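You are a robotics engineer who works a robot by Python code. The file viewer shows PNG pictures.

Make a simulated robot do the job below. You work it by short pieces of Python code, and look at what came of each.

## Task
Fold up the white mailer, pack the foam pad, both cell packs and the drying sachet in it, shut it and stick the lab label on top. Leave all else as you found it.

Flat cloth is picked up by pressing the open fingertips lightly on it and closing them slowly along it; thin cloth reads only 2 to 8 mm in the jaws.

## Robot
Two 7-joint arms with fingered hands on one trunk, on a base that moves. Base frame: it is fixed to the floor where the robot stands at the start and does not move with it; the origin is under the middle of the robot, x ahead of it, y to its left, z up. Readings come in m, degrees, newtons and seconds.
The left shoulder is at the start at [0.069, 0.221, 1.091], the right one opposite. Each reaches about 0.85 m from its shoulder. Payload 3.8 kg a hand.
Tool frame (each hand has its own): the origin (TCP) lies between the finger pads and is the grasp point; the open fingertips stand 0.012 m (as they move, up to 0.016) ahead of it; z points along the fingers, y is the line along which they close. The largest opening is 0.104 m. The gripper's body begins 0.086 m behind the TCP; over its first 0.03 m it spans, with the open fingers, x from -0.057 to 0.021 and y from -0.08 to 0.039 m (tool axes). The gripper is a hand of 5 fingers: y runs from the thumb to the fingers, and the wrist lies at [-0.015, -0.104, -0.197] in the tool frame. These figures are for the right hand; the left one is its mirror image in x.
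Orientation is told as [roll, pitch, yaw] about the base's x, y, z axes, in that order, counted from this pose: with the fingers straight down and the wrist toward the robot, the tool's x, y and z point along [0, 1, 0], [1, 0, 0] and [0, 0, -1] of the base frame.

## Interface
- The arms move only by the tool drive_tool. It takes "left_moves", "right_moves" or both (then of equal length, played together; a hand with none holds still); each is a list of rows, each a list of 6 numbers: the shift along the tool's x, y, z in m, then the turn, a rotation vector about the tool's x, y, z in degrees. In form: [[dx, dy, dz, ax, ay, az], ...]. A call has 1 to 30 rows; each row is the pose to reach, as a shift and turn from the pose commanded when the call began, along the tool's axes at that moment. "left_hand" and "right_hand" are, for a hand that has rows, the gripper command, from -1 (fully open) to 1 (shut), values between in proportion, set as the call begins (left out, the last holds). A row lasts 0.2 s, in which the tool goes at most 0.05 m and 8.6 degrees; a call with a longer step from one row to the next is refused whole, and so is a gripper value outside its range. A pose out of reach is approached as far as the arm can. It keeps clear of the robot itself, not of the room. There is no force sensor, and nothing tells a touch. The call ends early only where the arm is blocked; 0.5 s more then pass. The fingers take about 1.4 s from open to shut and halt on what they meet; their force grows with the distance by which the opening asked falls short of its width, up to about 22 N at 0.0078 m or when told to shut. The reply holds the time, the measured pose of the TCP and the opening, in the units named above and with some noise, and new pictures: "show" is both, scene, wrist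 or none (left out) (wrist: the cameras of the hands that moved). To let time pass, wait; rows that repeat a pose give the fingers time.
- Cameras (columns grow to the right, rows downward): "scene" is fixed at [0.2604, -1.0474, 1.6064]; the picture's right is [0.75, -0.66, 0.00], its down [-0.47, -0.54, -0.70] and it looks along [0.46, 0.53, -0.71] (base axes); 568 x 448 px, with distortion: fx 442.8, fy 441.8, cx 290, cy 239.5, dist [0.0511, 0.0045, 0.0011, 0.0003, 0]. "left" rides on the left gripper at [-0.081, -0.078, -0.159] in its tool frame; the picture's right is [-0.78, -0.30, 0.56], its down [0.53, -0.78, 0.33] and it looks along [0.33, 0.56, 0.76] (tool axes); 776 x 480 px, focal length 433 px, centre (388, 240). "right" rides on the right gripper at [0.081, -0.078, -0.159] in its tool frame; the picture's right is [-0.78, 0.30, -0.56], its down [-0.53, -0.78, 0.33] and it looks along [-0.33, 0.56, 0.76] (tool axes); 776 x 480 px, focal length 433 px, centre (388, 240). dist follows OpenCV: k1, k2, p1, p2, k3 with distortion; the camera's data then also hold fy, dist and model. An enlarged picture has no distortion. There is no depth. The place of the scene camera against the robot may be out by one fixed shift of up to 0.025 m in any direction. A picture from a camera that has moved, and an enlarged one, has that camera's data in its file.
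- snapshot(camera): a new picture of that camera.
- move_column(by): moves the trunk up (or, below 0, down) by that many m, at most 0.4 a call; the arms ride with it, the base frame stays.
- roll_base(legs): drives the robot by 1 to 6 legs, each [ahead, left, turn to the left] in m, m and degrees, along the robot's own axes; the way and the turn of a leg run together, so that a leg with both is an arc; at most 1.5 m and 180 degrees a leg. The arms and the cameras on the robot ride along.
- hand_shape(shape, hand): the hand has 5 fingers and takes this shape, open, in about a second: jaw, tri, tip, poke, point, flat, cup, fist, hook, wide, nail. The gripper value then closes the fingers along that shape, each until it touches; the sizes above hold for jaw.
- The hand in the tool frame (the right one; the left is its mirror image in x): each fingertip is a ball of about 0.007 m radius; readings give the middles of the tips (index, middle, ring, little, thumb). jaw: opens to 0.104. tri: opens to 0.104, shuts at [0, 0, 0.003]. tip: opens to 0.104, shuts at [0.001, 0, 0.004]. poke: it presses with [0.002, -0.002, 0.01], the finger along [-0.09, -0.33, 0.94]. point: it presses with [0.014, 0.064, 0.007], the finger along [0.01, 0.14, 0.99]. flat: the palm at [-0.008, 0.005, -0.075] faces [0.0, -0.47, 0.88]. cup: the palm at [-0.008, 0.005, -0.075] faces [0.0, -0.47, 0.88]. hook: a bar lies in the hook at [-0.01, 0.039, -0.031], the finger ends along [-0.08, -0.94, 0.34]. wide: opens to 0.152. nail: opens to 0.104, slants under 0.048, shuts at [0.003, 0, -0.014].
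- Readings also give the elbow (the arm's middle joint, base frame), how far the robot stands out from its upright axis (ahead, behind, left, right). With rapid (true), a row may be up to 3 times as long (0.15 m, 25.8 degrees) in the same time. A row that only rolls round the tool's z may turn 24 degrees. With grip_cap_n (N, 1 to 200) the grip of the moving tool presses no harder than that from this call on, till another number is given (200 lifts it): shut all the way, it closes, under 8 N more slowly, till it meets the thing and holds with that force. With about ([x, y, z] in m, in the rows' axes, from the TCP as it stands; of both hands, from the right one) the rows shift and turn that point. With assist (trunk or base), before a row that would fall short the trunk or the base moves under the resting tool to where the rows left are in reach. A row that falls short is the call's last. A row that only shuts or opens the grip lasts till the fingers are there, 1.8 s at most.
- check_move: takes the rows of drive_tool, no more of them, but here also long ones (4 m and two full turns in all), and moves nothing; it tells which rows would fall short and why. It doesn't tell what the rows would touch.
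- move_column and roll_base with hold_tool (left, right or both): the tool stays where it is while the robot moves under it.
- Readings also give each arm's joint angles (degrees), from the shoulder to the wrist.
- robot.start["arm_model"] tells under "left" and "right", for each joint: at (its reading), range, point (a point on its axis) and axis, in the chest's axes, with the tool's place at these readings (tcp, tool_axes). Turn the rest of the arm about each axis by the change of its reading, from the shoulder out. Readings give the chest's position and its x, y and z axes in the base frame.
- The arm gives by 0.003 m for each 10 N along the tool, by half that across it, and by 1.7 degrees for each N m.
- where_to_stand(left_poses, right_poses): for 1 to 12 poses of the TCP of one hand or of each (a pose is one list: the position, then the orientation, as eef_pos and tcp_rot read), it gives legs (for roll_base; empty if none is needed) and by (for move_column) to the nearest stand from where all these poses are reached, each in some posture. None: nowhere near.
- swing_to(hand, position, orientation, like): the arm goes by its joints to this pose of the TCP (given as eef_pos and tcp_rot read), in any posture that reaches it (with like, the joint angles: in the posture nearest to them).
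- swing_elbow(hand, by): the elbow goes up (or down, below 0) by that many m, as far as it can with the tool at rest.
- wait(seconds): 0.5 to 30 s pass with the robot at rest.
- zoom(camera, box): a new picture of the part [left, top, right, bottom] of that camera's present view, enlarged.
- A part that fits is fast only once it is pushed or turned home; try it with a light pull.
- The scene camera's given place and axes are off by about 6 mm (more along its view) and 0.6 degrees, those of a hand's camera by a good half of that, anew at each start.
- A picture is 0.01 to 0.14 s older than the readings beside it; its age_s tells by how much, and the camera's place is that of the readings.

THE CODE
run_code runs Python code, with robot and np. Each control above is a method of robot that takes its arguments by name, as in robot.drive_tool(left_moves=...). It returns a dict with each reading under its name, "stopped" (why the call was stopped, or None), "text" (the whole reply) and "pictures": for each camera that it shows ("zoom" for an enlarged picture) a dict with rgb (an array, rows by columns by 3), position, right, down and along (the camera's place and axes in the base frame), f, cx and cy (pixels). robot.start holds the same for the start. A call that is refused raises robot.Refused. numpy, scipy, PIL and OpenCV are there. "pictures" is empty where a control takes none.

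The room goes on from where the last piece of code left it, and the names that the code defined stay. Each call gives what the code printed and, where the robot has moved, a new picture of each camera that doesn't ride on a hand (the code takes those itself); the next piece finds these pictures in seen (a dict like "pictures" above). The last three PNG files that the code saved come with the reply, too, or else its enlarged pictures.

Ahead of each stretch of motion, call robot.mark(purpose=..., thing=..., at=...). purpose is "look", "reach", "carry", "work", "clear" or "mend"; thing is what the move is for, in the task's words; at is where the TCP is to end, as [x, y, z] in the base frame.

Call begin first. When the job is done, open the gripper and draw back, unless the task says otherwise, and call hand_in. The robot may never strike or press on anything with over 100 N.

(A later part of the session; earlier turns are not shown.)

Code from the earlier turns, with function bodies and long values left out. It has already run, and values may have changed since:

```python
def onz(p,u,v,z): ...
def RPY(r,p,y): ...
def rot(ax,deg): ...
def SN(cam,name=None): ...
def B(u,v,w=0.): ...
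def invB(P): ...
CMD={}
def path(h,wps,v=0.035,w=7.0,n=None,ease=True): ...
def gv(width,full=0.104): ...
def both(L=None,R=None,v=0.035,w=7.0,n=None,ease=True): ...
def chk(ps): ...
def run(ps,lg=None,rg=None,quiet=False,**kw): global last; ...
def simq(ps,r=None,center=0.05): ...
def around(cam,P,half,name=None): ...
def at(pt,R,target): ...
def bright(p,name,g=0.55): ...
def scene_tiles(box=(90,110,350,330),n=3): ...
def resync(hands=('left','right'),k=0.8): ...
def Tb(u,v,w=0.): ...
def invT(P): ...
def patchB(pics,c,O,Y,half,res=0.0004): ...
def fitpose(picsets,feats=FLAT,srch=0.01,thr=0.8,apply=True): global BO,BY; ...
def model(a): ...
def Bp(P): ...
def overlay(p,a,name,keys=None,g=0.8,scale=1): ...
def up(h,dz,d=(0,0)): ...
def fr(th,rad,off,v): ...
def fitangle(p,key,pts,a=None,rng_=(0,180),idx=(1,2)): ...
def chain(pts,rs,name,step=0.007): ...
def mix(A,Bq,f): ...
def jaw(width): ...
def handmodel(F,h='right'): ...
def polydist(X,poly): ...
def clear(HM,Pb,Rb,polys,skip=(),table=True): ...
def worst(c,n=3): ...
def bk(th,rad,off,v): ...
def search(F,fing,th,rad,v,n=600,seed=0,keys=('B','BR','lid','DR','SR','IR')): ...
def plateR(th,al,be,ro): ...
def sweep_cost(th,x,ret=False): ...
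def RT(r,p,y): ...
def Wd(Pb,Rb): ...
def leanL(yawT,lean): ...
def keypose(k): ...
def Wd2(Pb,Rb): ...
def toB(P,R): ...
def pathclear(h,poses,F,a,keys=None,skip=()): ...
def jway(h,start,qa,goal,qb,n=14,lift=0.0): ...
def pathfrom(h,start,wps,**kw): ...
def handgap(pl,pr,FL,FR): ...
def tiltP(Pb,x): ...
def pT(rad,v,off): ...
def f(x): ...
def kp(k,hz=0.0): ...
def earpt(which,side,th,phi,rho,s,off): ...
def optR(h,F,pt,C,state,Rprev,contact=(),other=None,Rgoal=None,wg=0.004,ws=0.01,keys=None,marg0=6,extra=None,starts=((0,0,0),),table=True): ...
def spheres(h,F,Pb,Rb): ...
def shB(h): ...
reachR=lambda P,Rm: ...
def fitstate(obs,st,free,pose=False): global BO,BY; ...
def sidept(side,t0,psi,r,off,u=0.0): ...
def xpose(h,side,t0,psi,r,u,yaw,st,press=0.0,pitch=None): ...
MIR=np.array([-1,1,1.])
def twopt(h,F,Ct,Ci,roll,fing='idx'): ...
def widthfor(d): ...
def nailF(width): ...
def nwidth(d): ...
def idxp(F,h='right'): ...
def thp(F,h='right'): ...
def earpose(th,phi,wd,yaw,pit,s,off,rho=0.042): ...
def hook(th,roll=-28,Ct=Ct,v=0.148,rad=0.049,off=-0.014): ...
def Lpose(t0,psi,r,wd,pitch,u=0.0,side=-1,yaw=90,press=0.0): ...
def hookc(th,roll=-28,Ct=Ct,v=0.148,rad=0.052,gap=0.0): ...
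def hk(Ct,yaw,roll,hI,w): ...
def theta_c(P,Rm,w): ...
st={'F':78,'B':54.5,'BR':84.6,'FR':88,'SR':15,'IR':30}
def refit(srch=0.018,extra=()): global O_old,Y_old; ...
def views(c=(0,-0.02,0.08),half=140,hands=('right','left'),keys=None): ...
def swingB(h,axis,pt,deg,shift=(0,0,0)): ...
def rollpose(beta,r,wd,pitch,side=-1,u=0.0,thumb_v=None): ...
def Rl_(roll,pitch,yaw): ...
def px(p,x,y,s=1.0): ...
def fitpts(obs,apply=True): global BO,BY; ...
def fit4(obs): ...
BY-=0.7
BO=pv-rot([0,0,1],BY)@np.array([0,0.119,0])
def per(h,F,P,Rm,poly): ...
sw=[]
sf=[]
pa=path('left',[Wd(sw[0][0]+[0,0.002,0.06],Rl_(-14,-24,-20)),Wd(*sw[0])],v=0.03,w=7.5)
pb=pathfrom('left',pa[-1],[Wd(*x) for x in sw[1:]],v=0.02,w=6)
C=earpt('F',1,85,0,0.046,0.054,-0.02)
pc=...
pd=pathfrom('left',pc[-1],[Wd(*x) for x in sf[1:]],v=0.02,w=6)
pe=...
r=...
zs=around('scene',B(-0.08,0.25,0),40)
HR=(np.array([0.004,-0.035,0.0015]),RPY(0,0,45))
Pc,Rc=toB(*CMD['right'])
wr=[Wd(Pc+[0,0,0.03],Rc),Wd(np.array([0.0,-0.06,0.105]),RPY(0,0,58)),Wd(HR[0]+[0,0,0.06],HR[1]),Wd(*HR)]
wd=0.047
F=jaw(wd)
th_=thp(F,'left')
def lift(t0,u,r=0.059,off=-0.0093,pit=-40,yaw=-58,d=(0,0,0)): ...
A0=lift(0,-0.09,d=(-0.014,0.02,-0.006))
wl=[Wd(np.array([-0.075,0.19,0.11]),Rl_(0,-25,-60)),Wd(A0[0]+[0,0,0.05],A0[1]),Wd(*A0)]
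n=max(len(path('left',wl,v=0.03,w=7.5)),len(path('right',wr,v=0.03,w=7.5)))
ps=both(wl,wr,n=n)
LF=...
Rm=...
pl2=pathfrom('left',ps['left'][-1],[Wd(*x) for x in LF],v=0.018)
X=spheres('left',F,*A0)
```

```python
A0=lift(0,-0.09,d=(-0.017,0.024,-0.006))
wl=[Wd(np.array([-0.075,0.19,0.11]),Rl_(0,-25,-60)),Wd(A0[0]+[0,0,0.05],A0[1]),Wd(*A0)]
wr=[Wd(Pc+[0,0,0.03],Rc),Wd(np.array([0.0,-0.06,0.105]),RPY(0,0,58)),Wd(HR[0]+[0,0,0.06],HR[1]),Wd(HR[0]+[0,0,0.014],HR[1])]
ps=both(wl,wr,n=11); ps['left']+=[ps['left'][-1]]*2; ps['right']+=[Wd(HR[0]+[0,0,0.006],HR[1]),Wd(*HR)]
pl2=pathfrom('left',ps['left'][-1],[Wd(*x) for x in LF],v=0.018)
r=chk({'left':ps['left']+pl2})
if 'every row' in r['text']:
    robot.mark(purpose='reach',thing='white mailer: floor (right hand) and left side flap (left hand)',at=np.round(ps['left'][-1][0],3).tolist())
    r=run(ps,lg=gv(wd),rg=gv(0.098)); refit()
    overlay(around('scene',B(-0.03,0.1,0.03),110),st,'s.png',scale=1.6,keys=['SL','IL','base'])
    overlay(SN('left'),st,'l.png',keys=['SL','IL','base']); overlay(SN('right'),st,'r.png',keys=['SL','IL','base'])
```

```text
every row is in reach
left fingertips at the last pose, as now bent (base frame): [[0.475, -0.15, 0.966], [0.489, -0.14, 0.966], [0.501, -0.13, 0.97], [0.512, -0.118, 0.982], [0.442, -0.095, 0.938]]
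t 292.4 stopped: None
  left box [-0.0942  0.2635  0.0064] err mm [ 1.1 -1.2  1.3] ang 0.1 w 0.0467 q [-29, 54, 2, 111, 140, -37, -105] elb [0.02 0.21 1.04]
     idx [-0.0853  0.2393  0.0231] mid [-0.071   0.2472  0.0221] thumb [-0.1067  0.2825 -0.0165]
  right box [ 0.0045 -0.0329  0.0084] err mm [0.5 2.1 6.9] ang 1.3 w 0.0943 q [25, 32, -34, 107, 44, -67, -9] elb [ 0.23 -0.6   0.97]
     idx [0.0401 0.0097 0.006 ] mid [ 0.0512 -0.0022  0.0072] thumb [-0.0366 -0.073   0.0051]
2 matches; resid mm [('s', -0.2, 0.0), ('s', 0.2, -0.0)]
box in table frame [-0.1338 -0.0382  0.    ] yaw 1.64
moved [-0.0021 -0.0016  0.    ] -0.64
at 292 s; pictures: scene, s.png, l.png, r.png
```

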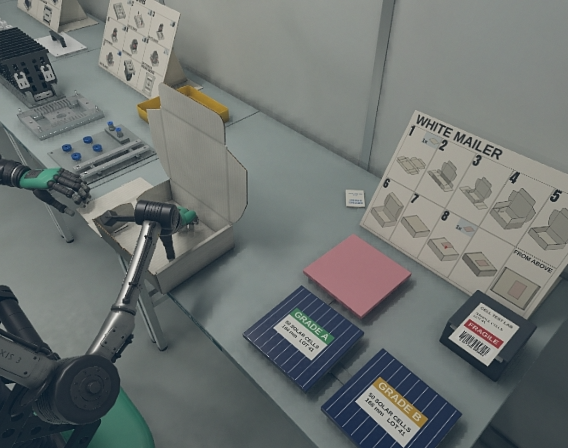

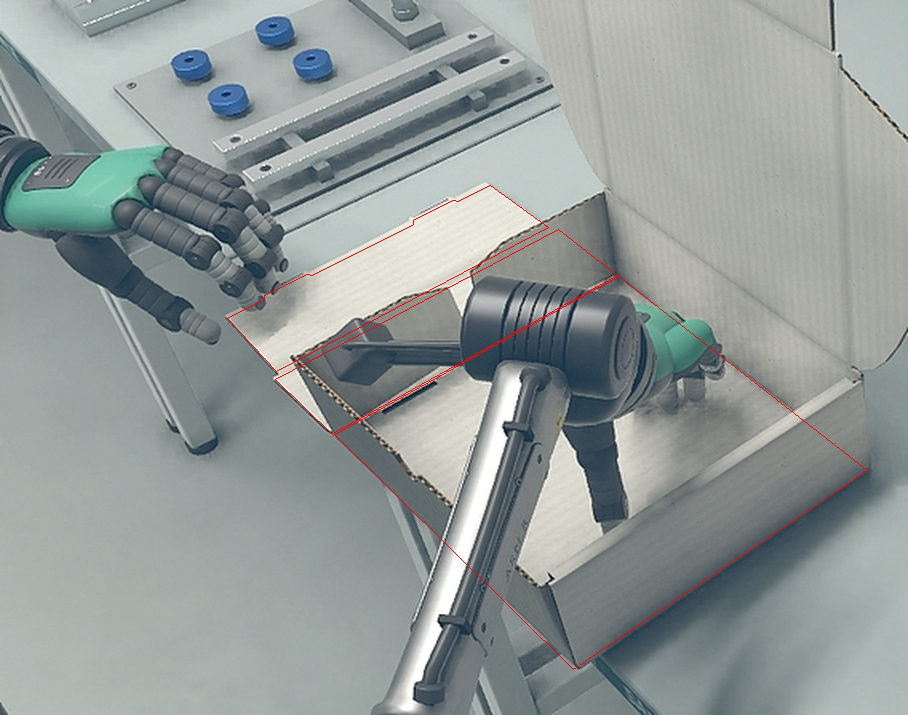

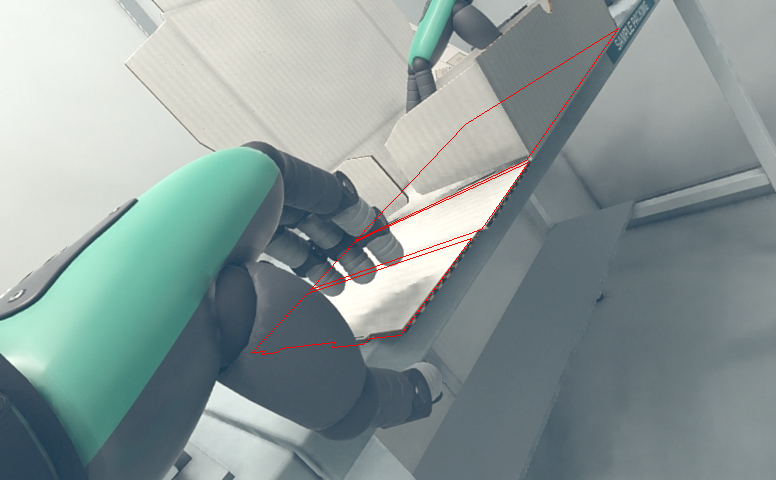

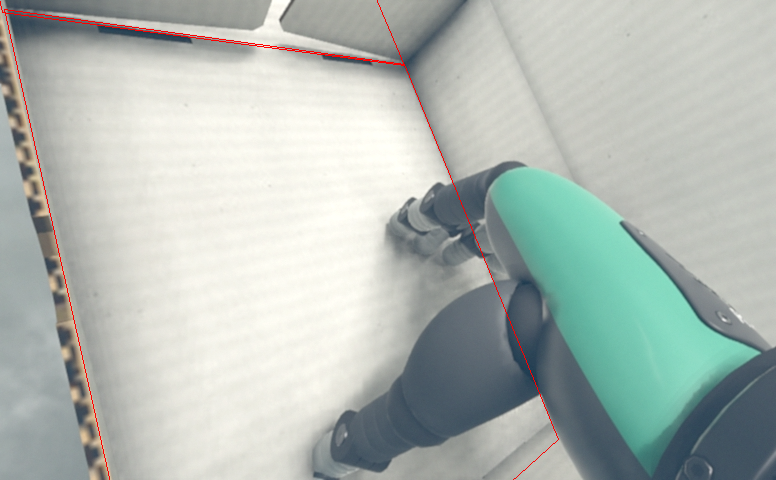

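```python
LF=[lift(1,-0.0905,d=(0,0.002,-0.004)),lift(9,-0.087),lift(22,-0.082,pit=-38),lift(36,-0.08,r=0.056,pit=-34),lift(52,-0.08,r=0.055,pit=-30),lift(72,-0.08,r=0.055,pit=-26,yaw=-62)]
pl2=path('left',[Wd(*x) for x in LF],v=0.018)
out=(np.array([-0.02,0.285,0.125]),Rl_(0,-26,-86))
pl3=pathfrom('left',pl2[-1],[Wd(np.array([-0.055,0.225,0.135]),Rl_(0,-26,-72)),Wd(*out)],v=0.03)
print(len(pl2),len(pl3),np.round(LF[-1][0],3)); r=chk({'left':pl2+pl3})
if 'every row' in r['text']:
    robot.mark(purpose='work',thing='white mailer: left side flap',at=np.round(pl2[-1][0],3).tolist())
    r=run({'left':pl2}); overlay(SN('left'),{**st,'SL':72},'r.png',keys=['SL','IL','base'])
    r=run({'left':pl3}); refit(extra=('right',)); st.update(SL=38)
    overlay(around('scene',B(-0.0,0.1,0.05),110),st,'s.png',scale=1.6,keys=['SL','IL','base','B','BL','FL'])
    pl=SN('left'); overlay(pl,st,'l.png',keys=['SL','IL','base','BL','FL','B'])
```

```text
14 6 [-0.067  0.151  0.136]
every row is in reach
left fingertips at the last pose, as now bent (base frame): [[0.496, -0.027, 0.96], [0.513, -0.025, 0.96], [0.529, -0.022, 0.964], [0.544, -0.016, 0.975], [0.495, 0.029, 0.933]]
t 295.7 stopped: None
  left box [-0.0653  0.15    0.1368] err mm [ 2.1 -0.6  1.2] ang 0.2 w 0.047 q [25, 74, -38, 132, 87, -27, -22] elb [0.14 0.25 1.11]
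     idx [-0.0567  0.1223  0.1469] mid [-0.042   0.1293  0.1457] thumb [-0.0781  0.1731  0.121 ]
t 297.6 stopped: None
  left box [-0.0196  0.2857  0.1271] err mm [0.4 0.7 2.1] ang 0.2 w 0.0472 q [29, 66, -29, 96, 129, -70, -79] elb [0.17 0.24 1.09]
     idx [-0.023   0.2569  0.1372] mid [-0.0067  0.2573  0.136 ] thumb [-0.0219  0.312   0.1113]
4 matches; resid mm [('s', -0.4, 0.3), ('s', -0.0, -0.2), ('r', -0.0, -0.1), ('r', 1.2, -0.0)]
box in table frame [-0.1307 -0.0359  0.    ] yaw 2.13
moved [0.0032 0.0022 0.    ] 0.49
at 298 s; pictures: scene, r.png, s.png, l.png
```

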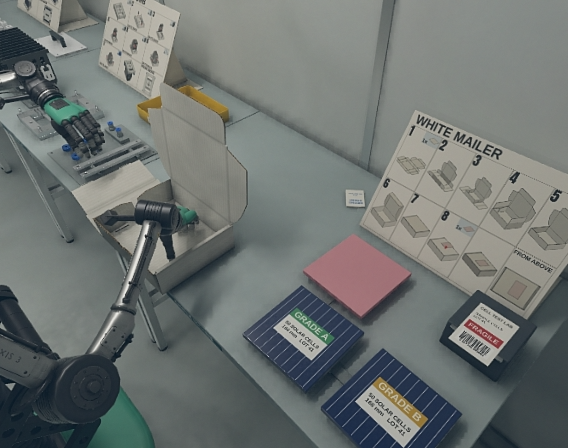

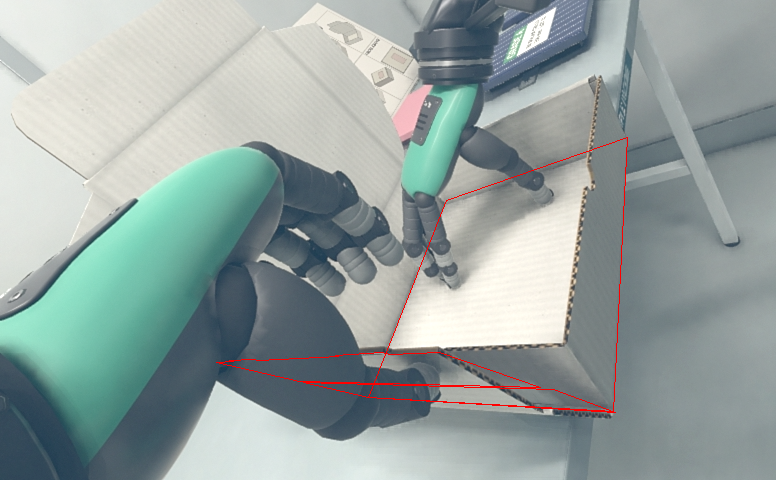

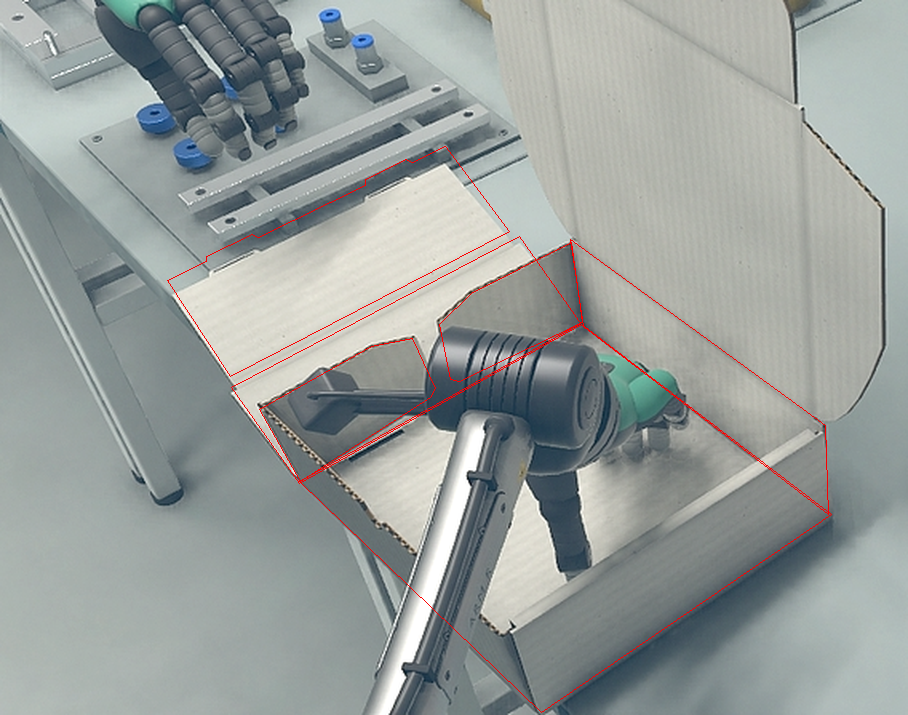

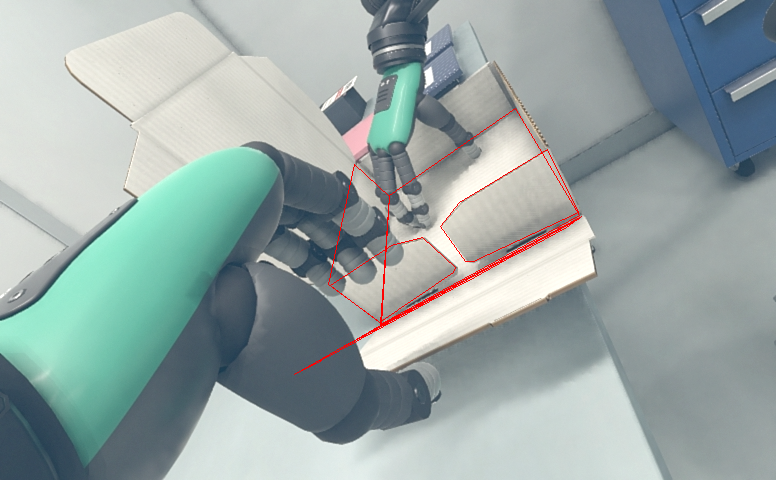

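```python
st=fitstate([(pl,(595,273),'IL',1)],{**st,'SL':30},['SL'])
ps_=around('scene',B(-0.0,0.1,0.05),110)
for q in [(172,215),(210,268),(522,137),(215,228),(490,120)]:
    print(q,np.round(invB(onz(ps_,*px(ps_,*q,1.6),BO[2]+(0.002 if q[1] in(215,268,137) else 0.022))),3))
t00=st['SL']
seq=[(t00,0,.061,.047,-28),(40,0,.057,.047,-30),(55,0,.053,.047,-32),(72,0,.05,.047,-33),(90,0,.05,.047,-34),(90,22,.048,.047,-34),(90,45,.045,.047,-33),(90,70,.043,.047,-31),(90,88,.041,.047,-30)]
W3=[]
for s in seq:
    P,Rm,off,M,T=Lpose(*s,side=1); W3.append(Wd(P,Rm)); m=model({**st,'SL':s[0],'IL':s[1]})
    print(s,np.round(P,3),'mid',np.round(M[1:],3),'th',np.round(T[1:],3),'edge',np.round(m['IL'][5][1:],3),worst(clear(handmodel(jaw(.047),'left'),P,Rm,m),3))
first=(W3[0][0]+rot([0,0,1],BY)@np.array([0,0.012,0]),W3[0][1])
X=spheres('left',jaw(.047),*toB(*first)); far=X[X[:,1]+X[:,3]>0.335]; print('lowest beyond v=.335',(far[:,2]-far[:,3]).min())
p1=path('left',[(first[0]+[0,0,0.045],first[1]),first],v=0.028); p2=pathfrom('left',first,W3[:5],v=0.018); p3=pathfrom('left',p2[-1],W3[5:],v=0.011)
print(len(p1),len(p2),len(p3),pathclear('left',p1,jaw(.047),st,keys=['SL','IL'])); chk({'left':p1+p2+p3})
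print(handgap(p3,[CMD['right']]*len(p3),jaw(.047),jaw(.098)))
```

```text
{'F': 85, 'B': 85, 'BR': 90, 'FR': 90, 'SR': 89, 'IR': 180, 'BL': 90, 'FL': 90, 'SL': 27.7, 'IL': 0} res [ 0. -0.]
(172, 215) [-0.029  0.424  0.002]
(210, 268) [-0.04   0.35   0.002]
(522, 137) [0.195 0.329 0.002]
(215, 228) [-0.024  0.36   0.022]
(490, 120) [0.177 0.336 0.022]
(27.7, 0, 0.061, 0.047, -28) [-0.011  0.289  0.024] mid [0.26  0.035] th [0.315 0.007] edge [0.252 0.065] [('IL', 'mid', 0), ('table', 'th_tip', 2), ('SL', 'mid', 65)]
(40, 0, 0.057, 0.047, -30) [-0.011  0.272  0.052] mid [0.243 0.064] th [0.297 0.034] edge [0.235 0.091] [('IL', 'mid', 0), ('table', 'th_tip', 29), ('SL', 'mid_tip', 60)]
(55, 0, 0.053, 0.047, -32) [-0.011  0.243  0.08 ] mid [0.215 0.092] th [0.268 0.061] edge [0.207 0.116] [('IL', 'mid', 0), ('SL', 'mid_tip', 54), ('table', 'th_tip', 56)]
(72, 0, 0.05, 0.047, -33) [-0.011  0.206  0.1  ] mid [0.178 0.113] th [0.23  0.081] edge [0.169 0.135] [('IL', 'mid', 0), ('SL', 'mid_tip', 49), ('FL', 'idx_tip', 67)]
(90, 0, 0.05, 0.047, -34) [-0.011  0.162  0.11 ] mid [0.134 0.124] th [0.186 0.091] edge [0.125 0.142] [('IL', 'mid', 0), ('SL', 'mid_tip', 48), ('FL', 'idx_tip', 53)]
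(90, 22, 0.048, 0.047, -34) [-0.011  0.141  0.108] mid [0.114 0.122] th [0.166 0.088] edge [0.098 0.137] [('IL', 'mid_tip', 0), ('SL', 'th_tip', 36), ('FL', 'th_tip', 43)]
(90, 45, 0.045, 0.047, -33) [-0.011  0.125  0.098] mid [0.097 0.111] th [0.149 0.079] edge [0.075 0.121] [('IL', 'mid_tip', 0), ('SL', 'th_tip', 17), ('FL', 'th_tip', 24)]
(90, 70, 0.043, 0.047, -31) [-0.011  0.112  0.083] mid [0.084 0.096] th [0.138 0.065] edge [0.058 0.096] [('IL', 'mid_tip', 0), ('SL', 'th_tip', 3), ('FL', 'th_tip', 7)]
(90, 88, 0.041, 0.047, -30) [-0.011  0.109  0.07 ] mid [0.08  0.082] th [0.134 0.053] edge [0.053 0.075] [('SL', 'th_tip', 0), ('IL', 'mid_tip', 0), ('FL', 'th_tip', 2)]
lowest beyond v=.335 -0.0009093630307338858
5 12 8 [('IL', 'mid_tip', 45), ('IL', 'mid_tip', 27), ('IL', 'mid_tip', 14), ('IL', 'mid', 9), ('table', 'th_tip', 2)]
every row is in reach
left fingertips at the last pose, as now bent (base frame): [[0.517, -0.199, 0.907], [0.534, -0.198, 0.907], [0.55, -0.196, 0.911], [0.565, -0.19, 0.923], [0.519, -0.146, 0.878]]
((70, 'mid', 'idx'), 7)
at 298 s; pictures: scene, 752_zoom.png
```

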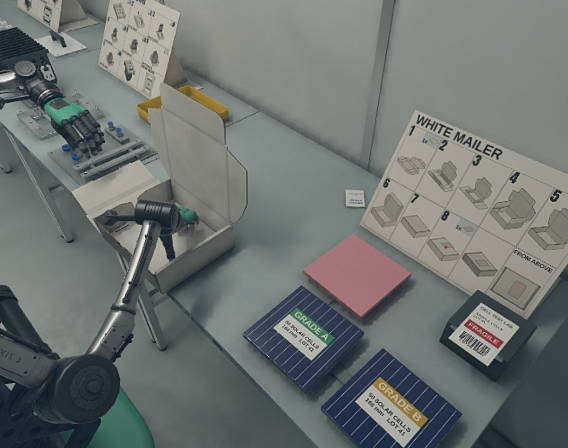

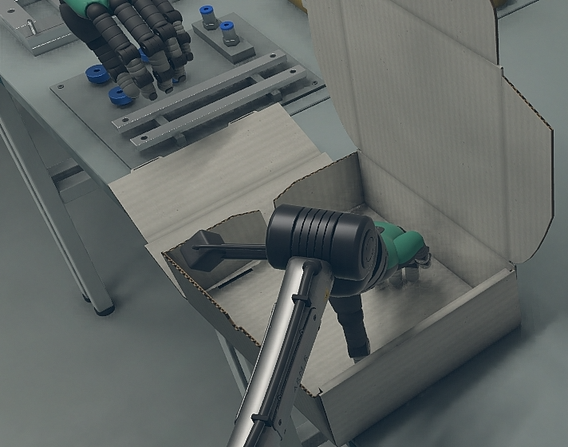

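```python
F=jaw(.047); Rm=Rl_(0,-25,-90); mt=np.array(F['mid'][-1])*MIR
first=Wd(np.array([0,0.274,0.049])-Rm@mt,Rm); w0=Wd(np.array([0,0.259,0.051])-Rm@mt,Rm)
X=spheres('left',F,*toB(*first)); far=X[X[:,1]+X[:,3]>0.345]; print('lowest beyond v=.345',(far[:,2]-far[:,3]).min(),(X[:,2]-X[:,3]).min())
w1=Wd(*Lpose(40,0,.062,.047,-28,side=1)[:2])
p1=path('left',[(first[0]+[0,0,0.04],first[1]),first],v=0.028); p2=pathfrom('left',first,[w0,w1]+W3[2:5],v=0.018); p3=pathfrom('left',p2[-1],W3[5:7],v=0.011)
print(pathclear('left',p1,F,st,keys=['SL','IL'])); r=chk({'left':p1+p2+p3})
if 'every row' in r['text']:
    robot.mark(purpose='work',thing='white mailer: left side wall',at=np.round(p3[-1][0],3).tolist())
    r=run({'left':p1+p2+p3}); print(r['left_fingertips']); refit(extra=('right',)); st.update(SL=90,IL=45)
    overlay(around('scene',B(-0.0,0.08,0.06),100),st,'s.png',scale=1.6,keys=['SL','IL','base','BL','FL'])
    overlay(SN('left'),st,'l.png',keys=['SL','IL','base','F']); overlay(SN('right'),st,'r.png',keys=['base','BL','FL'])
```

```text
lowest beyond v=.345 0.027351886767878864 0.01650454790807994
[('IL', 'mid_tip', 44), ('IL', 'mid_tip', 27), ('IL', 'mid_tip', 14), ('IL', 'mid', 10)]
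every row is in reach
left fingertips at the last pose, as now bent (base frame): [[0.516, -0.183, 0.936], [0.533, -0.181, 0.936], [0.548, -0.179, 0.94], [0.564, -0.173, 0.951], [0.518, -0.131, 0.904]]
t 302.1 stopped: None
  left box [-0.0094  0.1258  0.1004] err mm [1.6 1.1 2.3] ang 0.4 w 0.0469 q [36, 46, -39, 95, 118, -61, -73] elb [0.22 0.18 1.02]
     idx [-0.0159  0.0993  0.113 ] mid [0.0021 0.0975 0.1135] thumb [-0.0098  0.15    0.0814]
[[-0.0065, 0.029, 0.0041], [0.0115, 0.0308, 0.0047], [0.0273, 0.0307, -0.0009], [0.0429, 0.0332, -0.0122], [-0.0004, -0.0307, 0.0026]]
4 matches; resid mm [('s', -0.2, -0.0), ('s', -0.6, -0.0), ('r', 1.0, 0.0), ('r', 2.2, 0.0)]
box in table frame [-0.1307 -0.0387  0.    ] yaw 1.79
moved [-0.     -0.0027  0.    ] -0.34
at 306 s; pictures: scene, s.png, l.png, r.png
```

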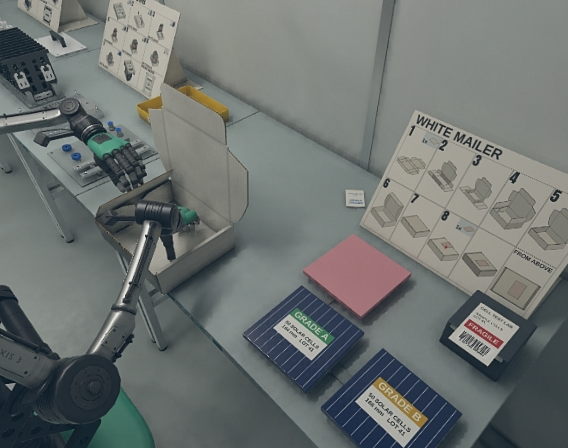

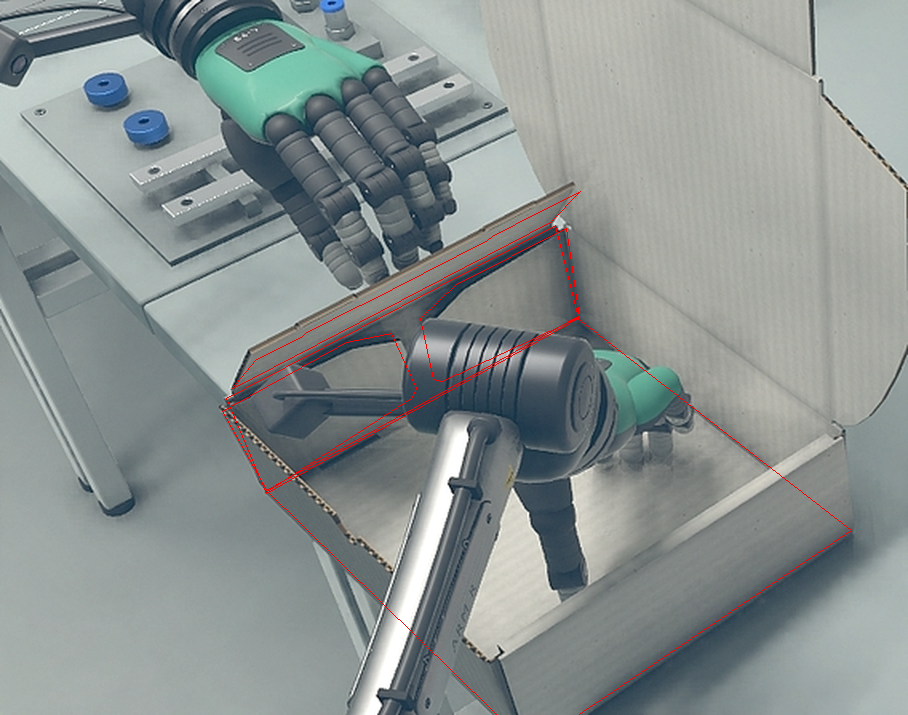

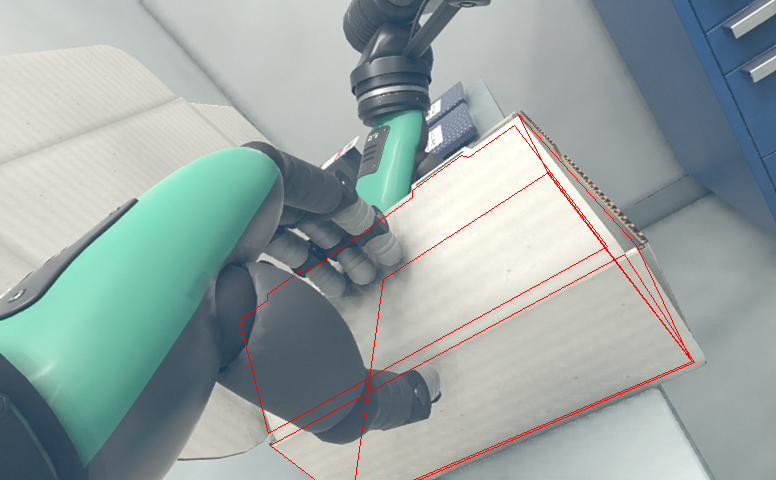

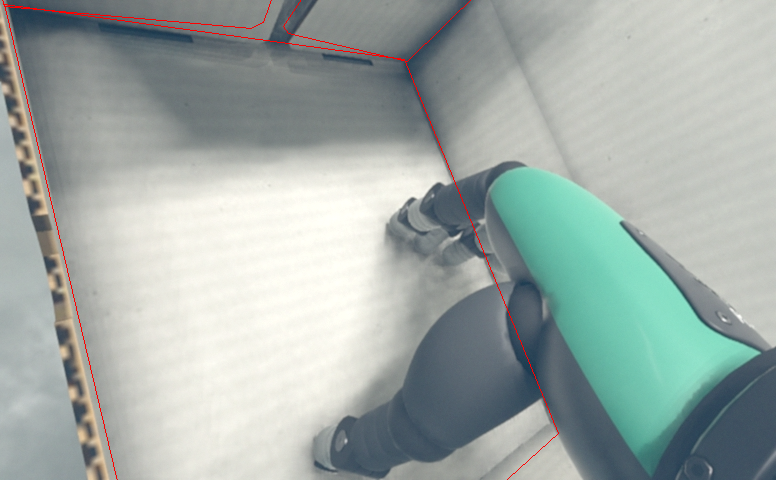

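```python
Wa=[Wd(*Lpose(*s,side=1)[:2]) for s in[(90,70,.043,.047,-31),(90,88,.041,.047,-29)]]
Wb=[]
for s in [(18,.043,.047,-17),(33,.048,.047,-7),(45,.055,.047,-2)]:
    P,Rm,M,T=rollpose(*s,side=1); P=P+[0,0.001,0]; print(s,np.round(P,4),np.round(M,4),np.round(T,4)); Wb.append(Wd(P,Rm))
Rv=Rl_(0,0,-90)
pA=path('left',Wa+Wb,v=0.011,w=5); pB=pathfrom('left',pA[-1],[Wd(np.array([-0.011,0.108,0.026]),Rv),Wd(np.array([-0.011,0.110,0.017]),Rv)],n=3,ease=False)
print(len(pA),handgap(pA+pB,[CMD['right']]*len(pA+pB),jaw(.047),jaw(.098))); r=chk({'left':pA+pB})
if 'every row' in r['text']:
    r=run({'left':pA}); r=run({'left':pB},lg=gv(0.036)); print(r['left_fingertips']); refit(extra=('right',)); st.update(SL=90,IL=155)
    overlay(around('scene',B(-0.0,0.08,0.04),80),st,'s.png',scale=1.6,keys=['SL','IL'])
    overlay(SN('left'),st,'l.png',keys=['SL','IL','base','F']); bright(around('right',B(0,0.11,0.0),200),'r.png',0.8)
```

```text
(18, 0.043, 0.047, -17) [-0.011   0.1068  0.0577] [0.     0.0755 0.0628] [-0.011   0.1348  0.0462]
(33, 0.048, 0.047, -7) [-0.011   0.1059  0.0492] [0.     0.0741 0.049 ] [-0.011   0.1354  0.0429]
(45, 0.055, 0.047, -2) [-0.011   0.1057  0.0381] [0.     0.0741 0.0351] [-0.011   0.1357  0.0344]
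11 ((46, 'mid', 'idx'), 10)
every row is in reach
left fingertips at the last pose, as now bent (base frame): [[0.518, -0.204, 0.839], [0.534, -0.202, 0.838], [0.55, -0.201, 0.842], [0.567, -0.202, 0.854], [0.519, -0.141, 0.839]]
t 311.0 stopped: None
  left box [-0.0101  0.1062  0.0405] err mm [0.9 0.5 2.5] ang 0.5 w 0.0475 q [53, 40, -59, 96, 87, -65, -47] elb [0.28 0.15 1.05]
     idx [-0.0163  0.0754  0.0374] mid [0.0003 0.0738 0.0374] thumb [-0.0104  0.1368  0.0367]
t 312.3 stopped: None
  left box [-0.0102  0.109   0.0189] err mm [ 0.8 -1.   1.9] ang 0.2 w 0.0398 q [52, 39, -61, 95, 84, -65, -47] elb [0.28 0.15 1.04]
     idx [-0.0169  0.0837  0.0149] mid [0.0005 0.0821 0.0156] thumb [-0.0102  0.1334  0.0171]
[[-0.0068, 0.0253, 0.004], [0.0106, 0.0269, 0.0033], [0.0271, 0.0252, 0.0001], [0.0425, 0.0255, -0.0123], [0.0, -0.0244, 0.0019]]
too few []
moved [0. 0. 0.] 0.0
at 317 s; pictures: scene, s.png, l.png, r.png
```

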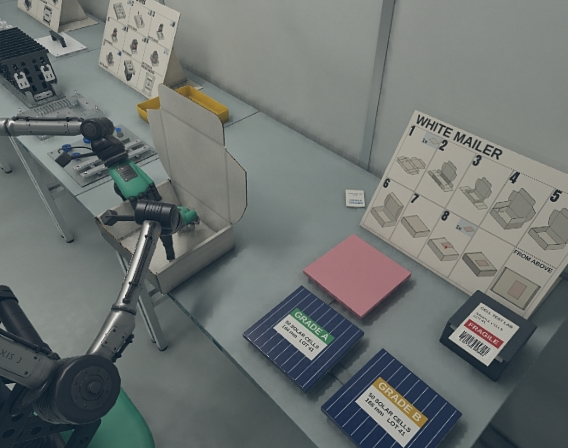

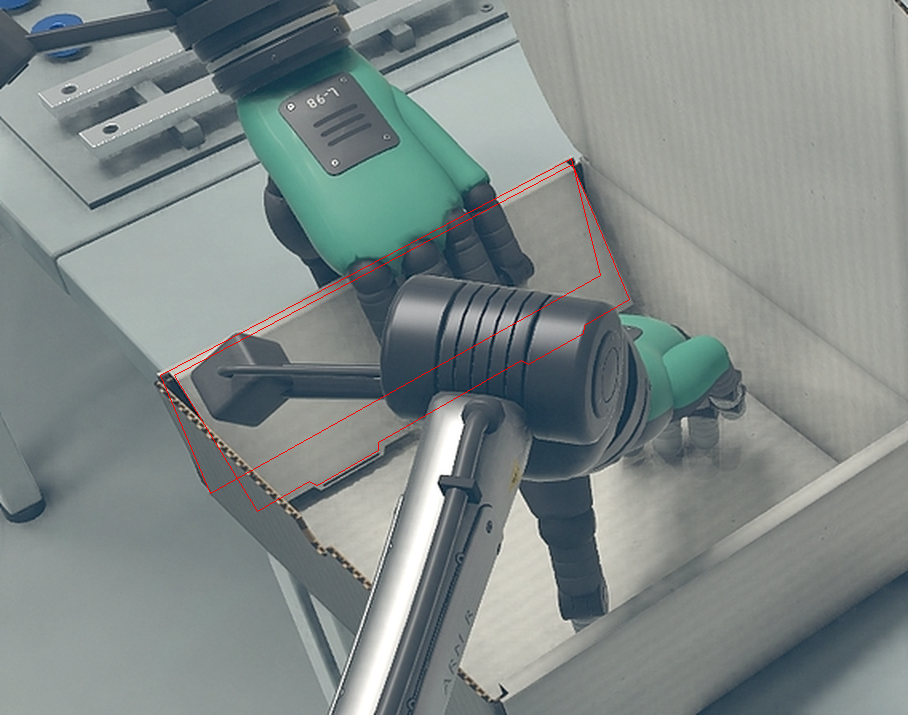

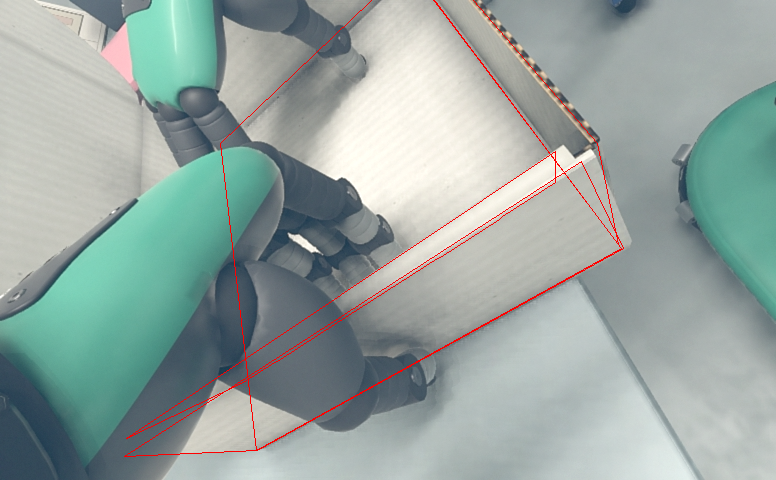

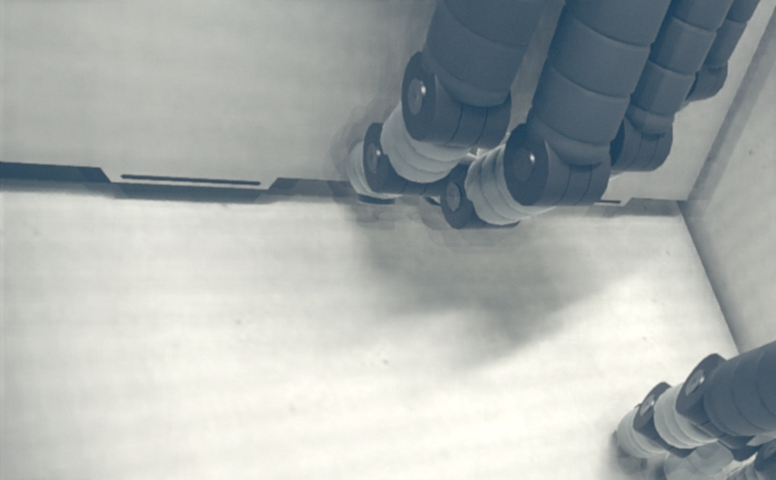

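```python
tg=Wd(np.array([-0.011,0.1225,0.0175]),Rl_(0,-2,-90))
robot.mark(purpose='work',thing='white mailer: tabs of the left side wall',at=np.round(tg[0],3).tolist())
r=run({'left':path('left',[tg],n=4,ease=False)+[tg]*5},lg=1); print(r['left_fingertips'])
bright(around('right',B(0,0.115,0.0),200),'r.png',0.8); bright(around('right',B(-0.054,0.118,0.002),70),'s.png',0.8)
overlay(SN('left'),{**st,'IL':180},'l.png',keys=['SL','IL','base','F'])
```

```text
t 319.6 stopped: None
  left box [-0.0093  0.122   0.0178] err mm [ 1.7 -0.5  0.3] ang 0.4 w 0.0241 q [51, 41, -59, 95, 87, -64, -50] elb [0.27 0.15 1.05]
     idx [-0.0159  0.1032  0.0154] mid [0.0014 0.1018 0.0156] thumb [-0.0098  0.1361  0.0164]
[[-0.0065, 0.0187, 0.003], [0.0108, 0.0201, 0.0029], [0.0272, 0.0194, -0.0002], [0.0427, 0.0184, -0.0119], [-0.0006, -0.0142, 0.0009]]
at 322 s; pictures: scene, r.png, s.png, l.png
```

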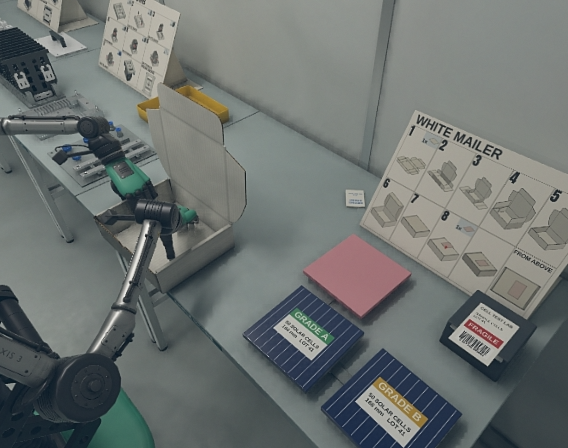

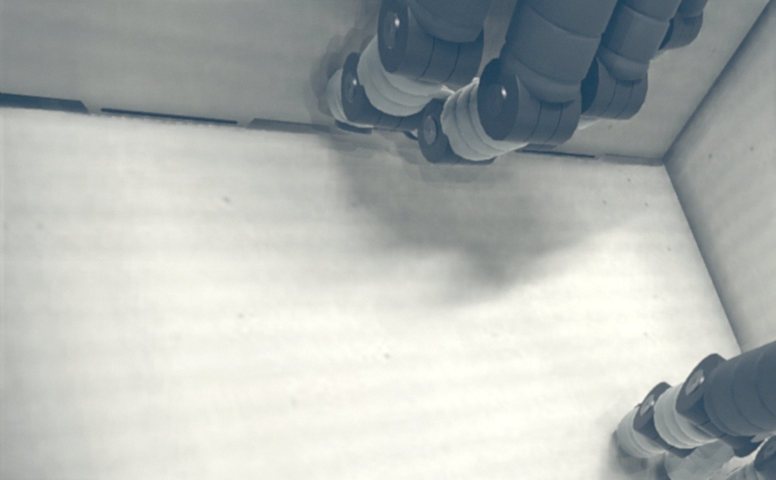

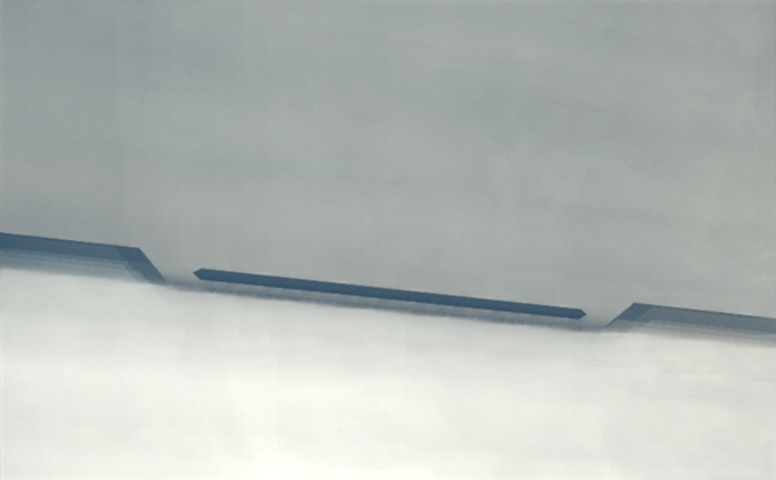

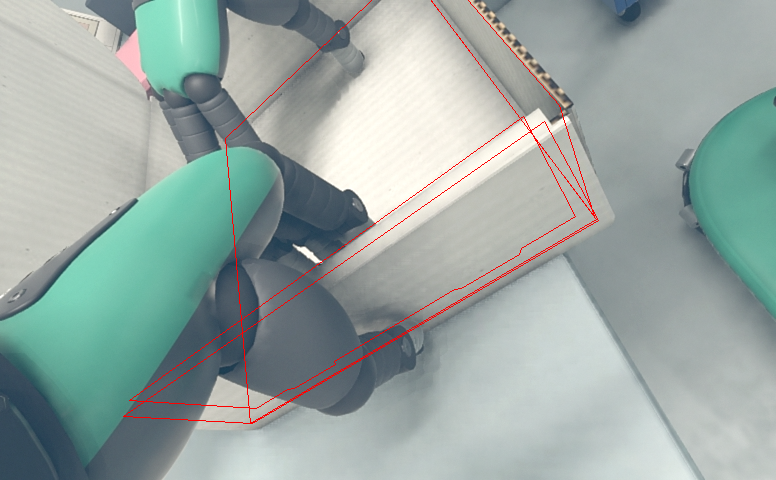

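```python
tg=Wd(np.array([-0.011,0.129,0.0205]),Rl_(0,-3,-90))
r=run({'left':path('left',[tg],n=4,ease=False)+[tg]*3}); print(r['left_fingertips'])
bright(around('right',B(0,0.115,0.0),200),'r.png',0.8); bright(around('right',B(-0.054,0.118,0.002),70),'s.png',0.8)
overlay(SN('left'),{**st,'IL':180},'l.png',keys=['SL','IL','base','F'])
```

```text
t 325.7 stopped: None
  left box [-0.0104  0.1275  0.0178] err mm [ 0.6 -1.5 -2.7] ang 0.6 w 0.0086 q [50, 42, -58, 95, 89, -64, -52] elb [0.26 0.16 1.05]
     idx [-0.0156  0.1158  0.0153] mid [-0.0003  0.116   0.0156] thumb [-0.0105  0.1352  0.0153]
[[-0.0051, 0.0116, 0.0032], [0.0102, 0.0112, 0.0028], [0.0275, 0.0137, -0.0013], [0.0431, 0.0111, -0.0112], [-0.0001, -0.0079, 0.0021]]
at 328 s; pictures: scene, r.png, s.png, l.png
```

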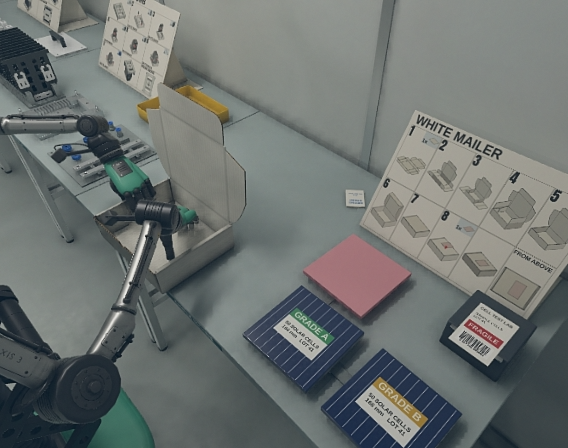

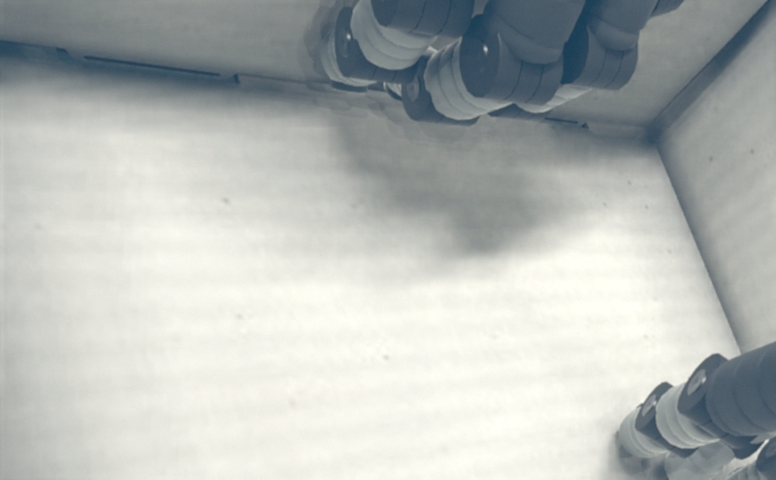

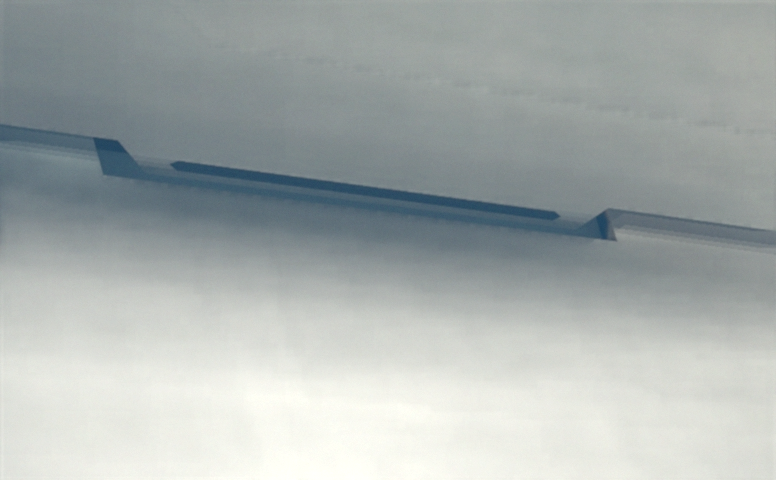

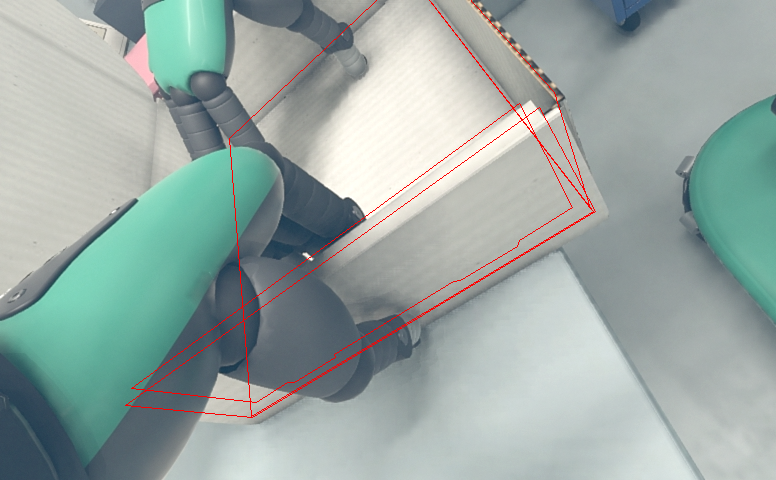

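```python
Rv=Rl_(0,0,-90)
tg=Wd(np.array([-0.011,0.127,0.0125]),Rl_(0,2,-90))
r=run({'left':path('left',[tg],n=3,ease=False)+[tg]}); bright(around('right',B(-0.054,0.121,0.002),70),'s.png',0.8)
top=Wd(np.array([-0.005,0.127,0.094]),Rv)
r=run({'left':[CMD['left']]+path('left',[Wd(np.array([-0.011,0.126,0.05]),Rv),top],n=4)},lg=gv(0.026))
bright(around('right',B(-0.054,0.121,0.002),70),'r.png',0.8)
zl=around('left',B(-0.098,0.125,0.068),90); overlay(zl,{**st,'IL':180},'l.png',keys=['SL','IL','F'])
```

```text
t 331.2 stopped: None
  left box [-0.011   0.1269  0.0174] err mm [ 0.  -0.1  4.9] ang 0.6 w 0.0061 q [52, 40, -60, 95, 84, -66, -48] elb [0.27 0.15 1.05]
     idx [-0.0158  0.1171  0.0141] mid [-0.0001  0.1168  0.0146] thumb [-0.0105  0.1366  0.0148]
t 334.8 stopped: None
  left box [-0.0041  0.1256  0.095 ] err mm [ 0.9 -1.4  1. ] ang 0.1 w 0.0267 q [58, 42, -57, 99, 89, -72, -43] elb [0.29 0.16 1.08]
     idx [-0.0104  0.1059  0.0911] mid [0.0074 0.1058 0.0912] thumb [-0.0046  0.1466  0.0911]
at 337 s; pictures: scene, s.png, r.png, l.png
```

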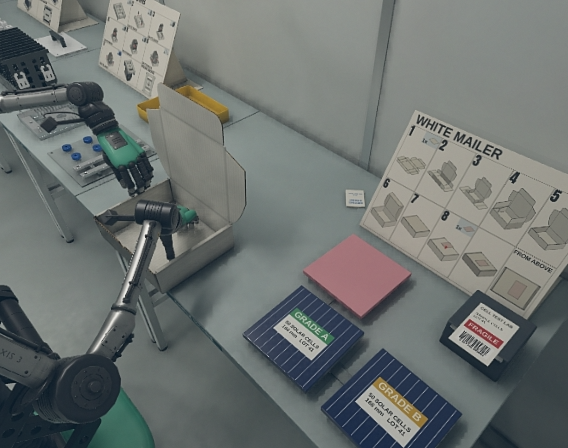

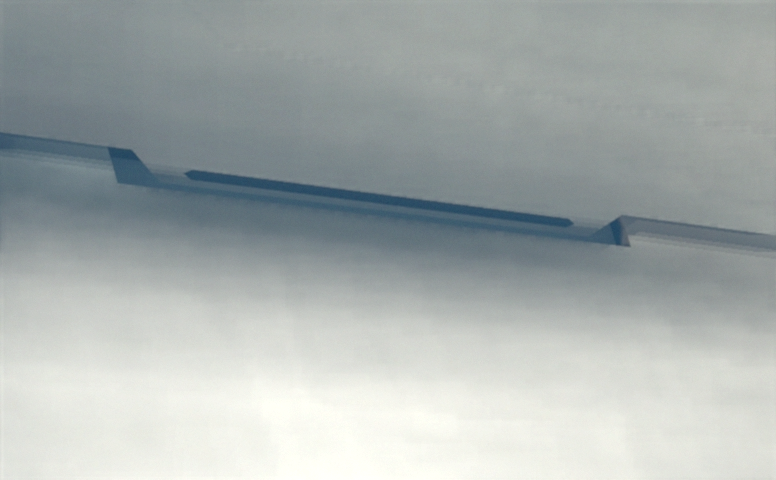

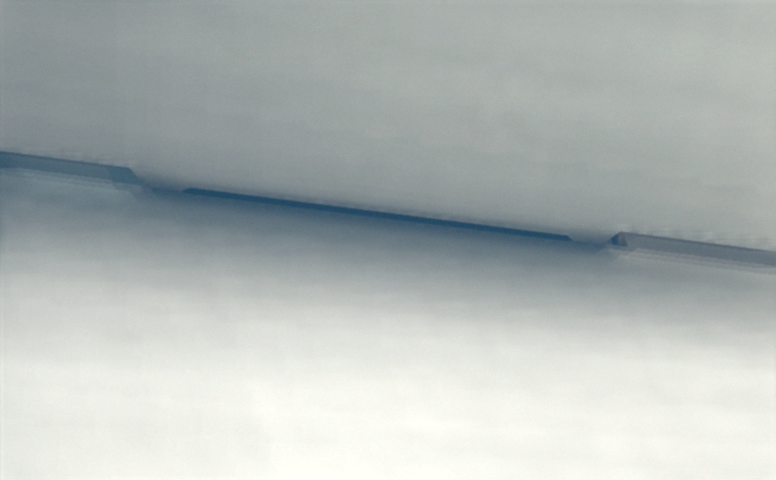

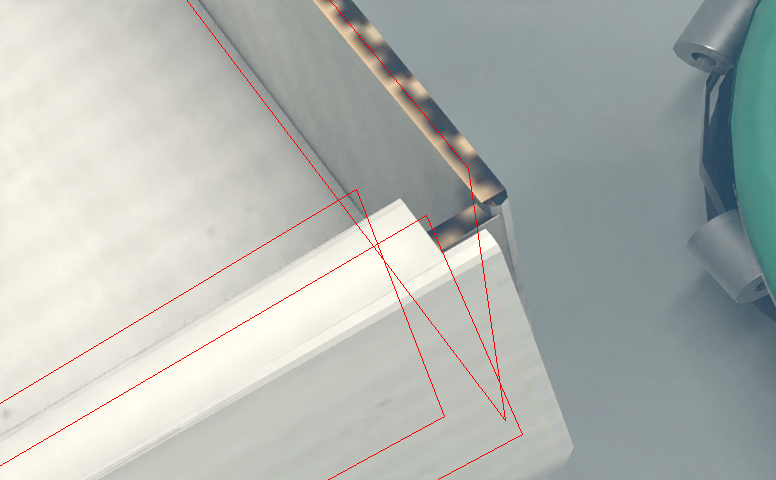

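```python
e1=invB(onz(zl,400,200,BO[2]+0.0705)); e2=invB(onz(zl,0,437,BO[2]+0.0705)); o1=invB(onz(zl,443,252,BO[2]+0.0695)); print(e1,e2,o1)
vin=e1[1]+(e2[1]-e1[1])*(0.0-e1[0])/(e2[0]-e1[0]); print('inner edge at u=0',vin)
vt=float(np.clip(vin,0.118,0.128))+0.0025+0.0055
dn=[Wd(np.array([-0.005,vt,w_]),Rv) for w_ in(0.091,0.088,0.085,0.081,0.076,0.072,0.071,0.071)]
robot.mark(purpose='work',thing='white mailer: top of the left side wall',at=np.round(dn[-1][0],3).tolist())
r=run({'left':dn},lg=1); print(r['left_fingertips'])
bright(around('right',B(-0.054,0.121,0.002),70),'r.png',0.8); bright(around('right',B(0.054,0.121,0.002),50),'s.png',0.8); bright(around('left',B(-0.04,0.125,0.068),140),'l.png',0.9)
```

```text
[-0.1007  0.1234  0.0705] [-0.0578  0.1234  0.0705] [-0.101   0.1296  0.0695]
inner edge at u=0 0.12336749083205953
t 339.0 stopped: None
  left box [-0.0012  0.1269  0.0791] err mm [ 3.8 -4.4  8.1] ang 0.6 w 0.0002 q [57, 42, -57, 98, 89, -70, -45] elb [0.28 0.16 1.07]
     idx [-0.009   0.1225  0.075 ] mid [0.0111 0.1267 0.0775] thumb [-0.0022  0.1252  0.0794]
[[-0.0078, 0.0044, 0.0041], [0.0123, 0.0002, 0.0017], [0.028, -0.0008, 0.0], [0.0417, 0.0019, -0.0117], [-0.0009, 0.0017, -0.0003]]
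at 342 s; pictures: scene, r.png, s.png, l.png
```

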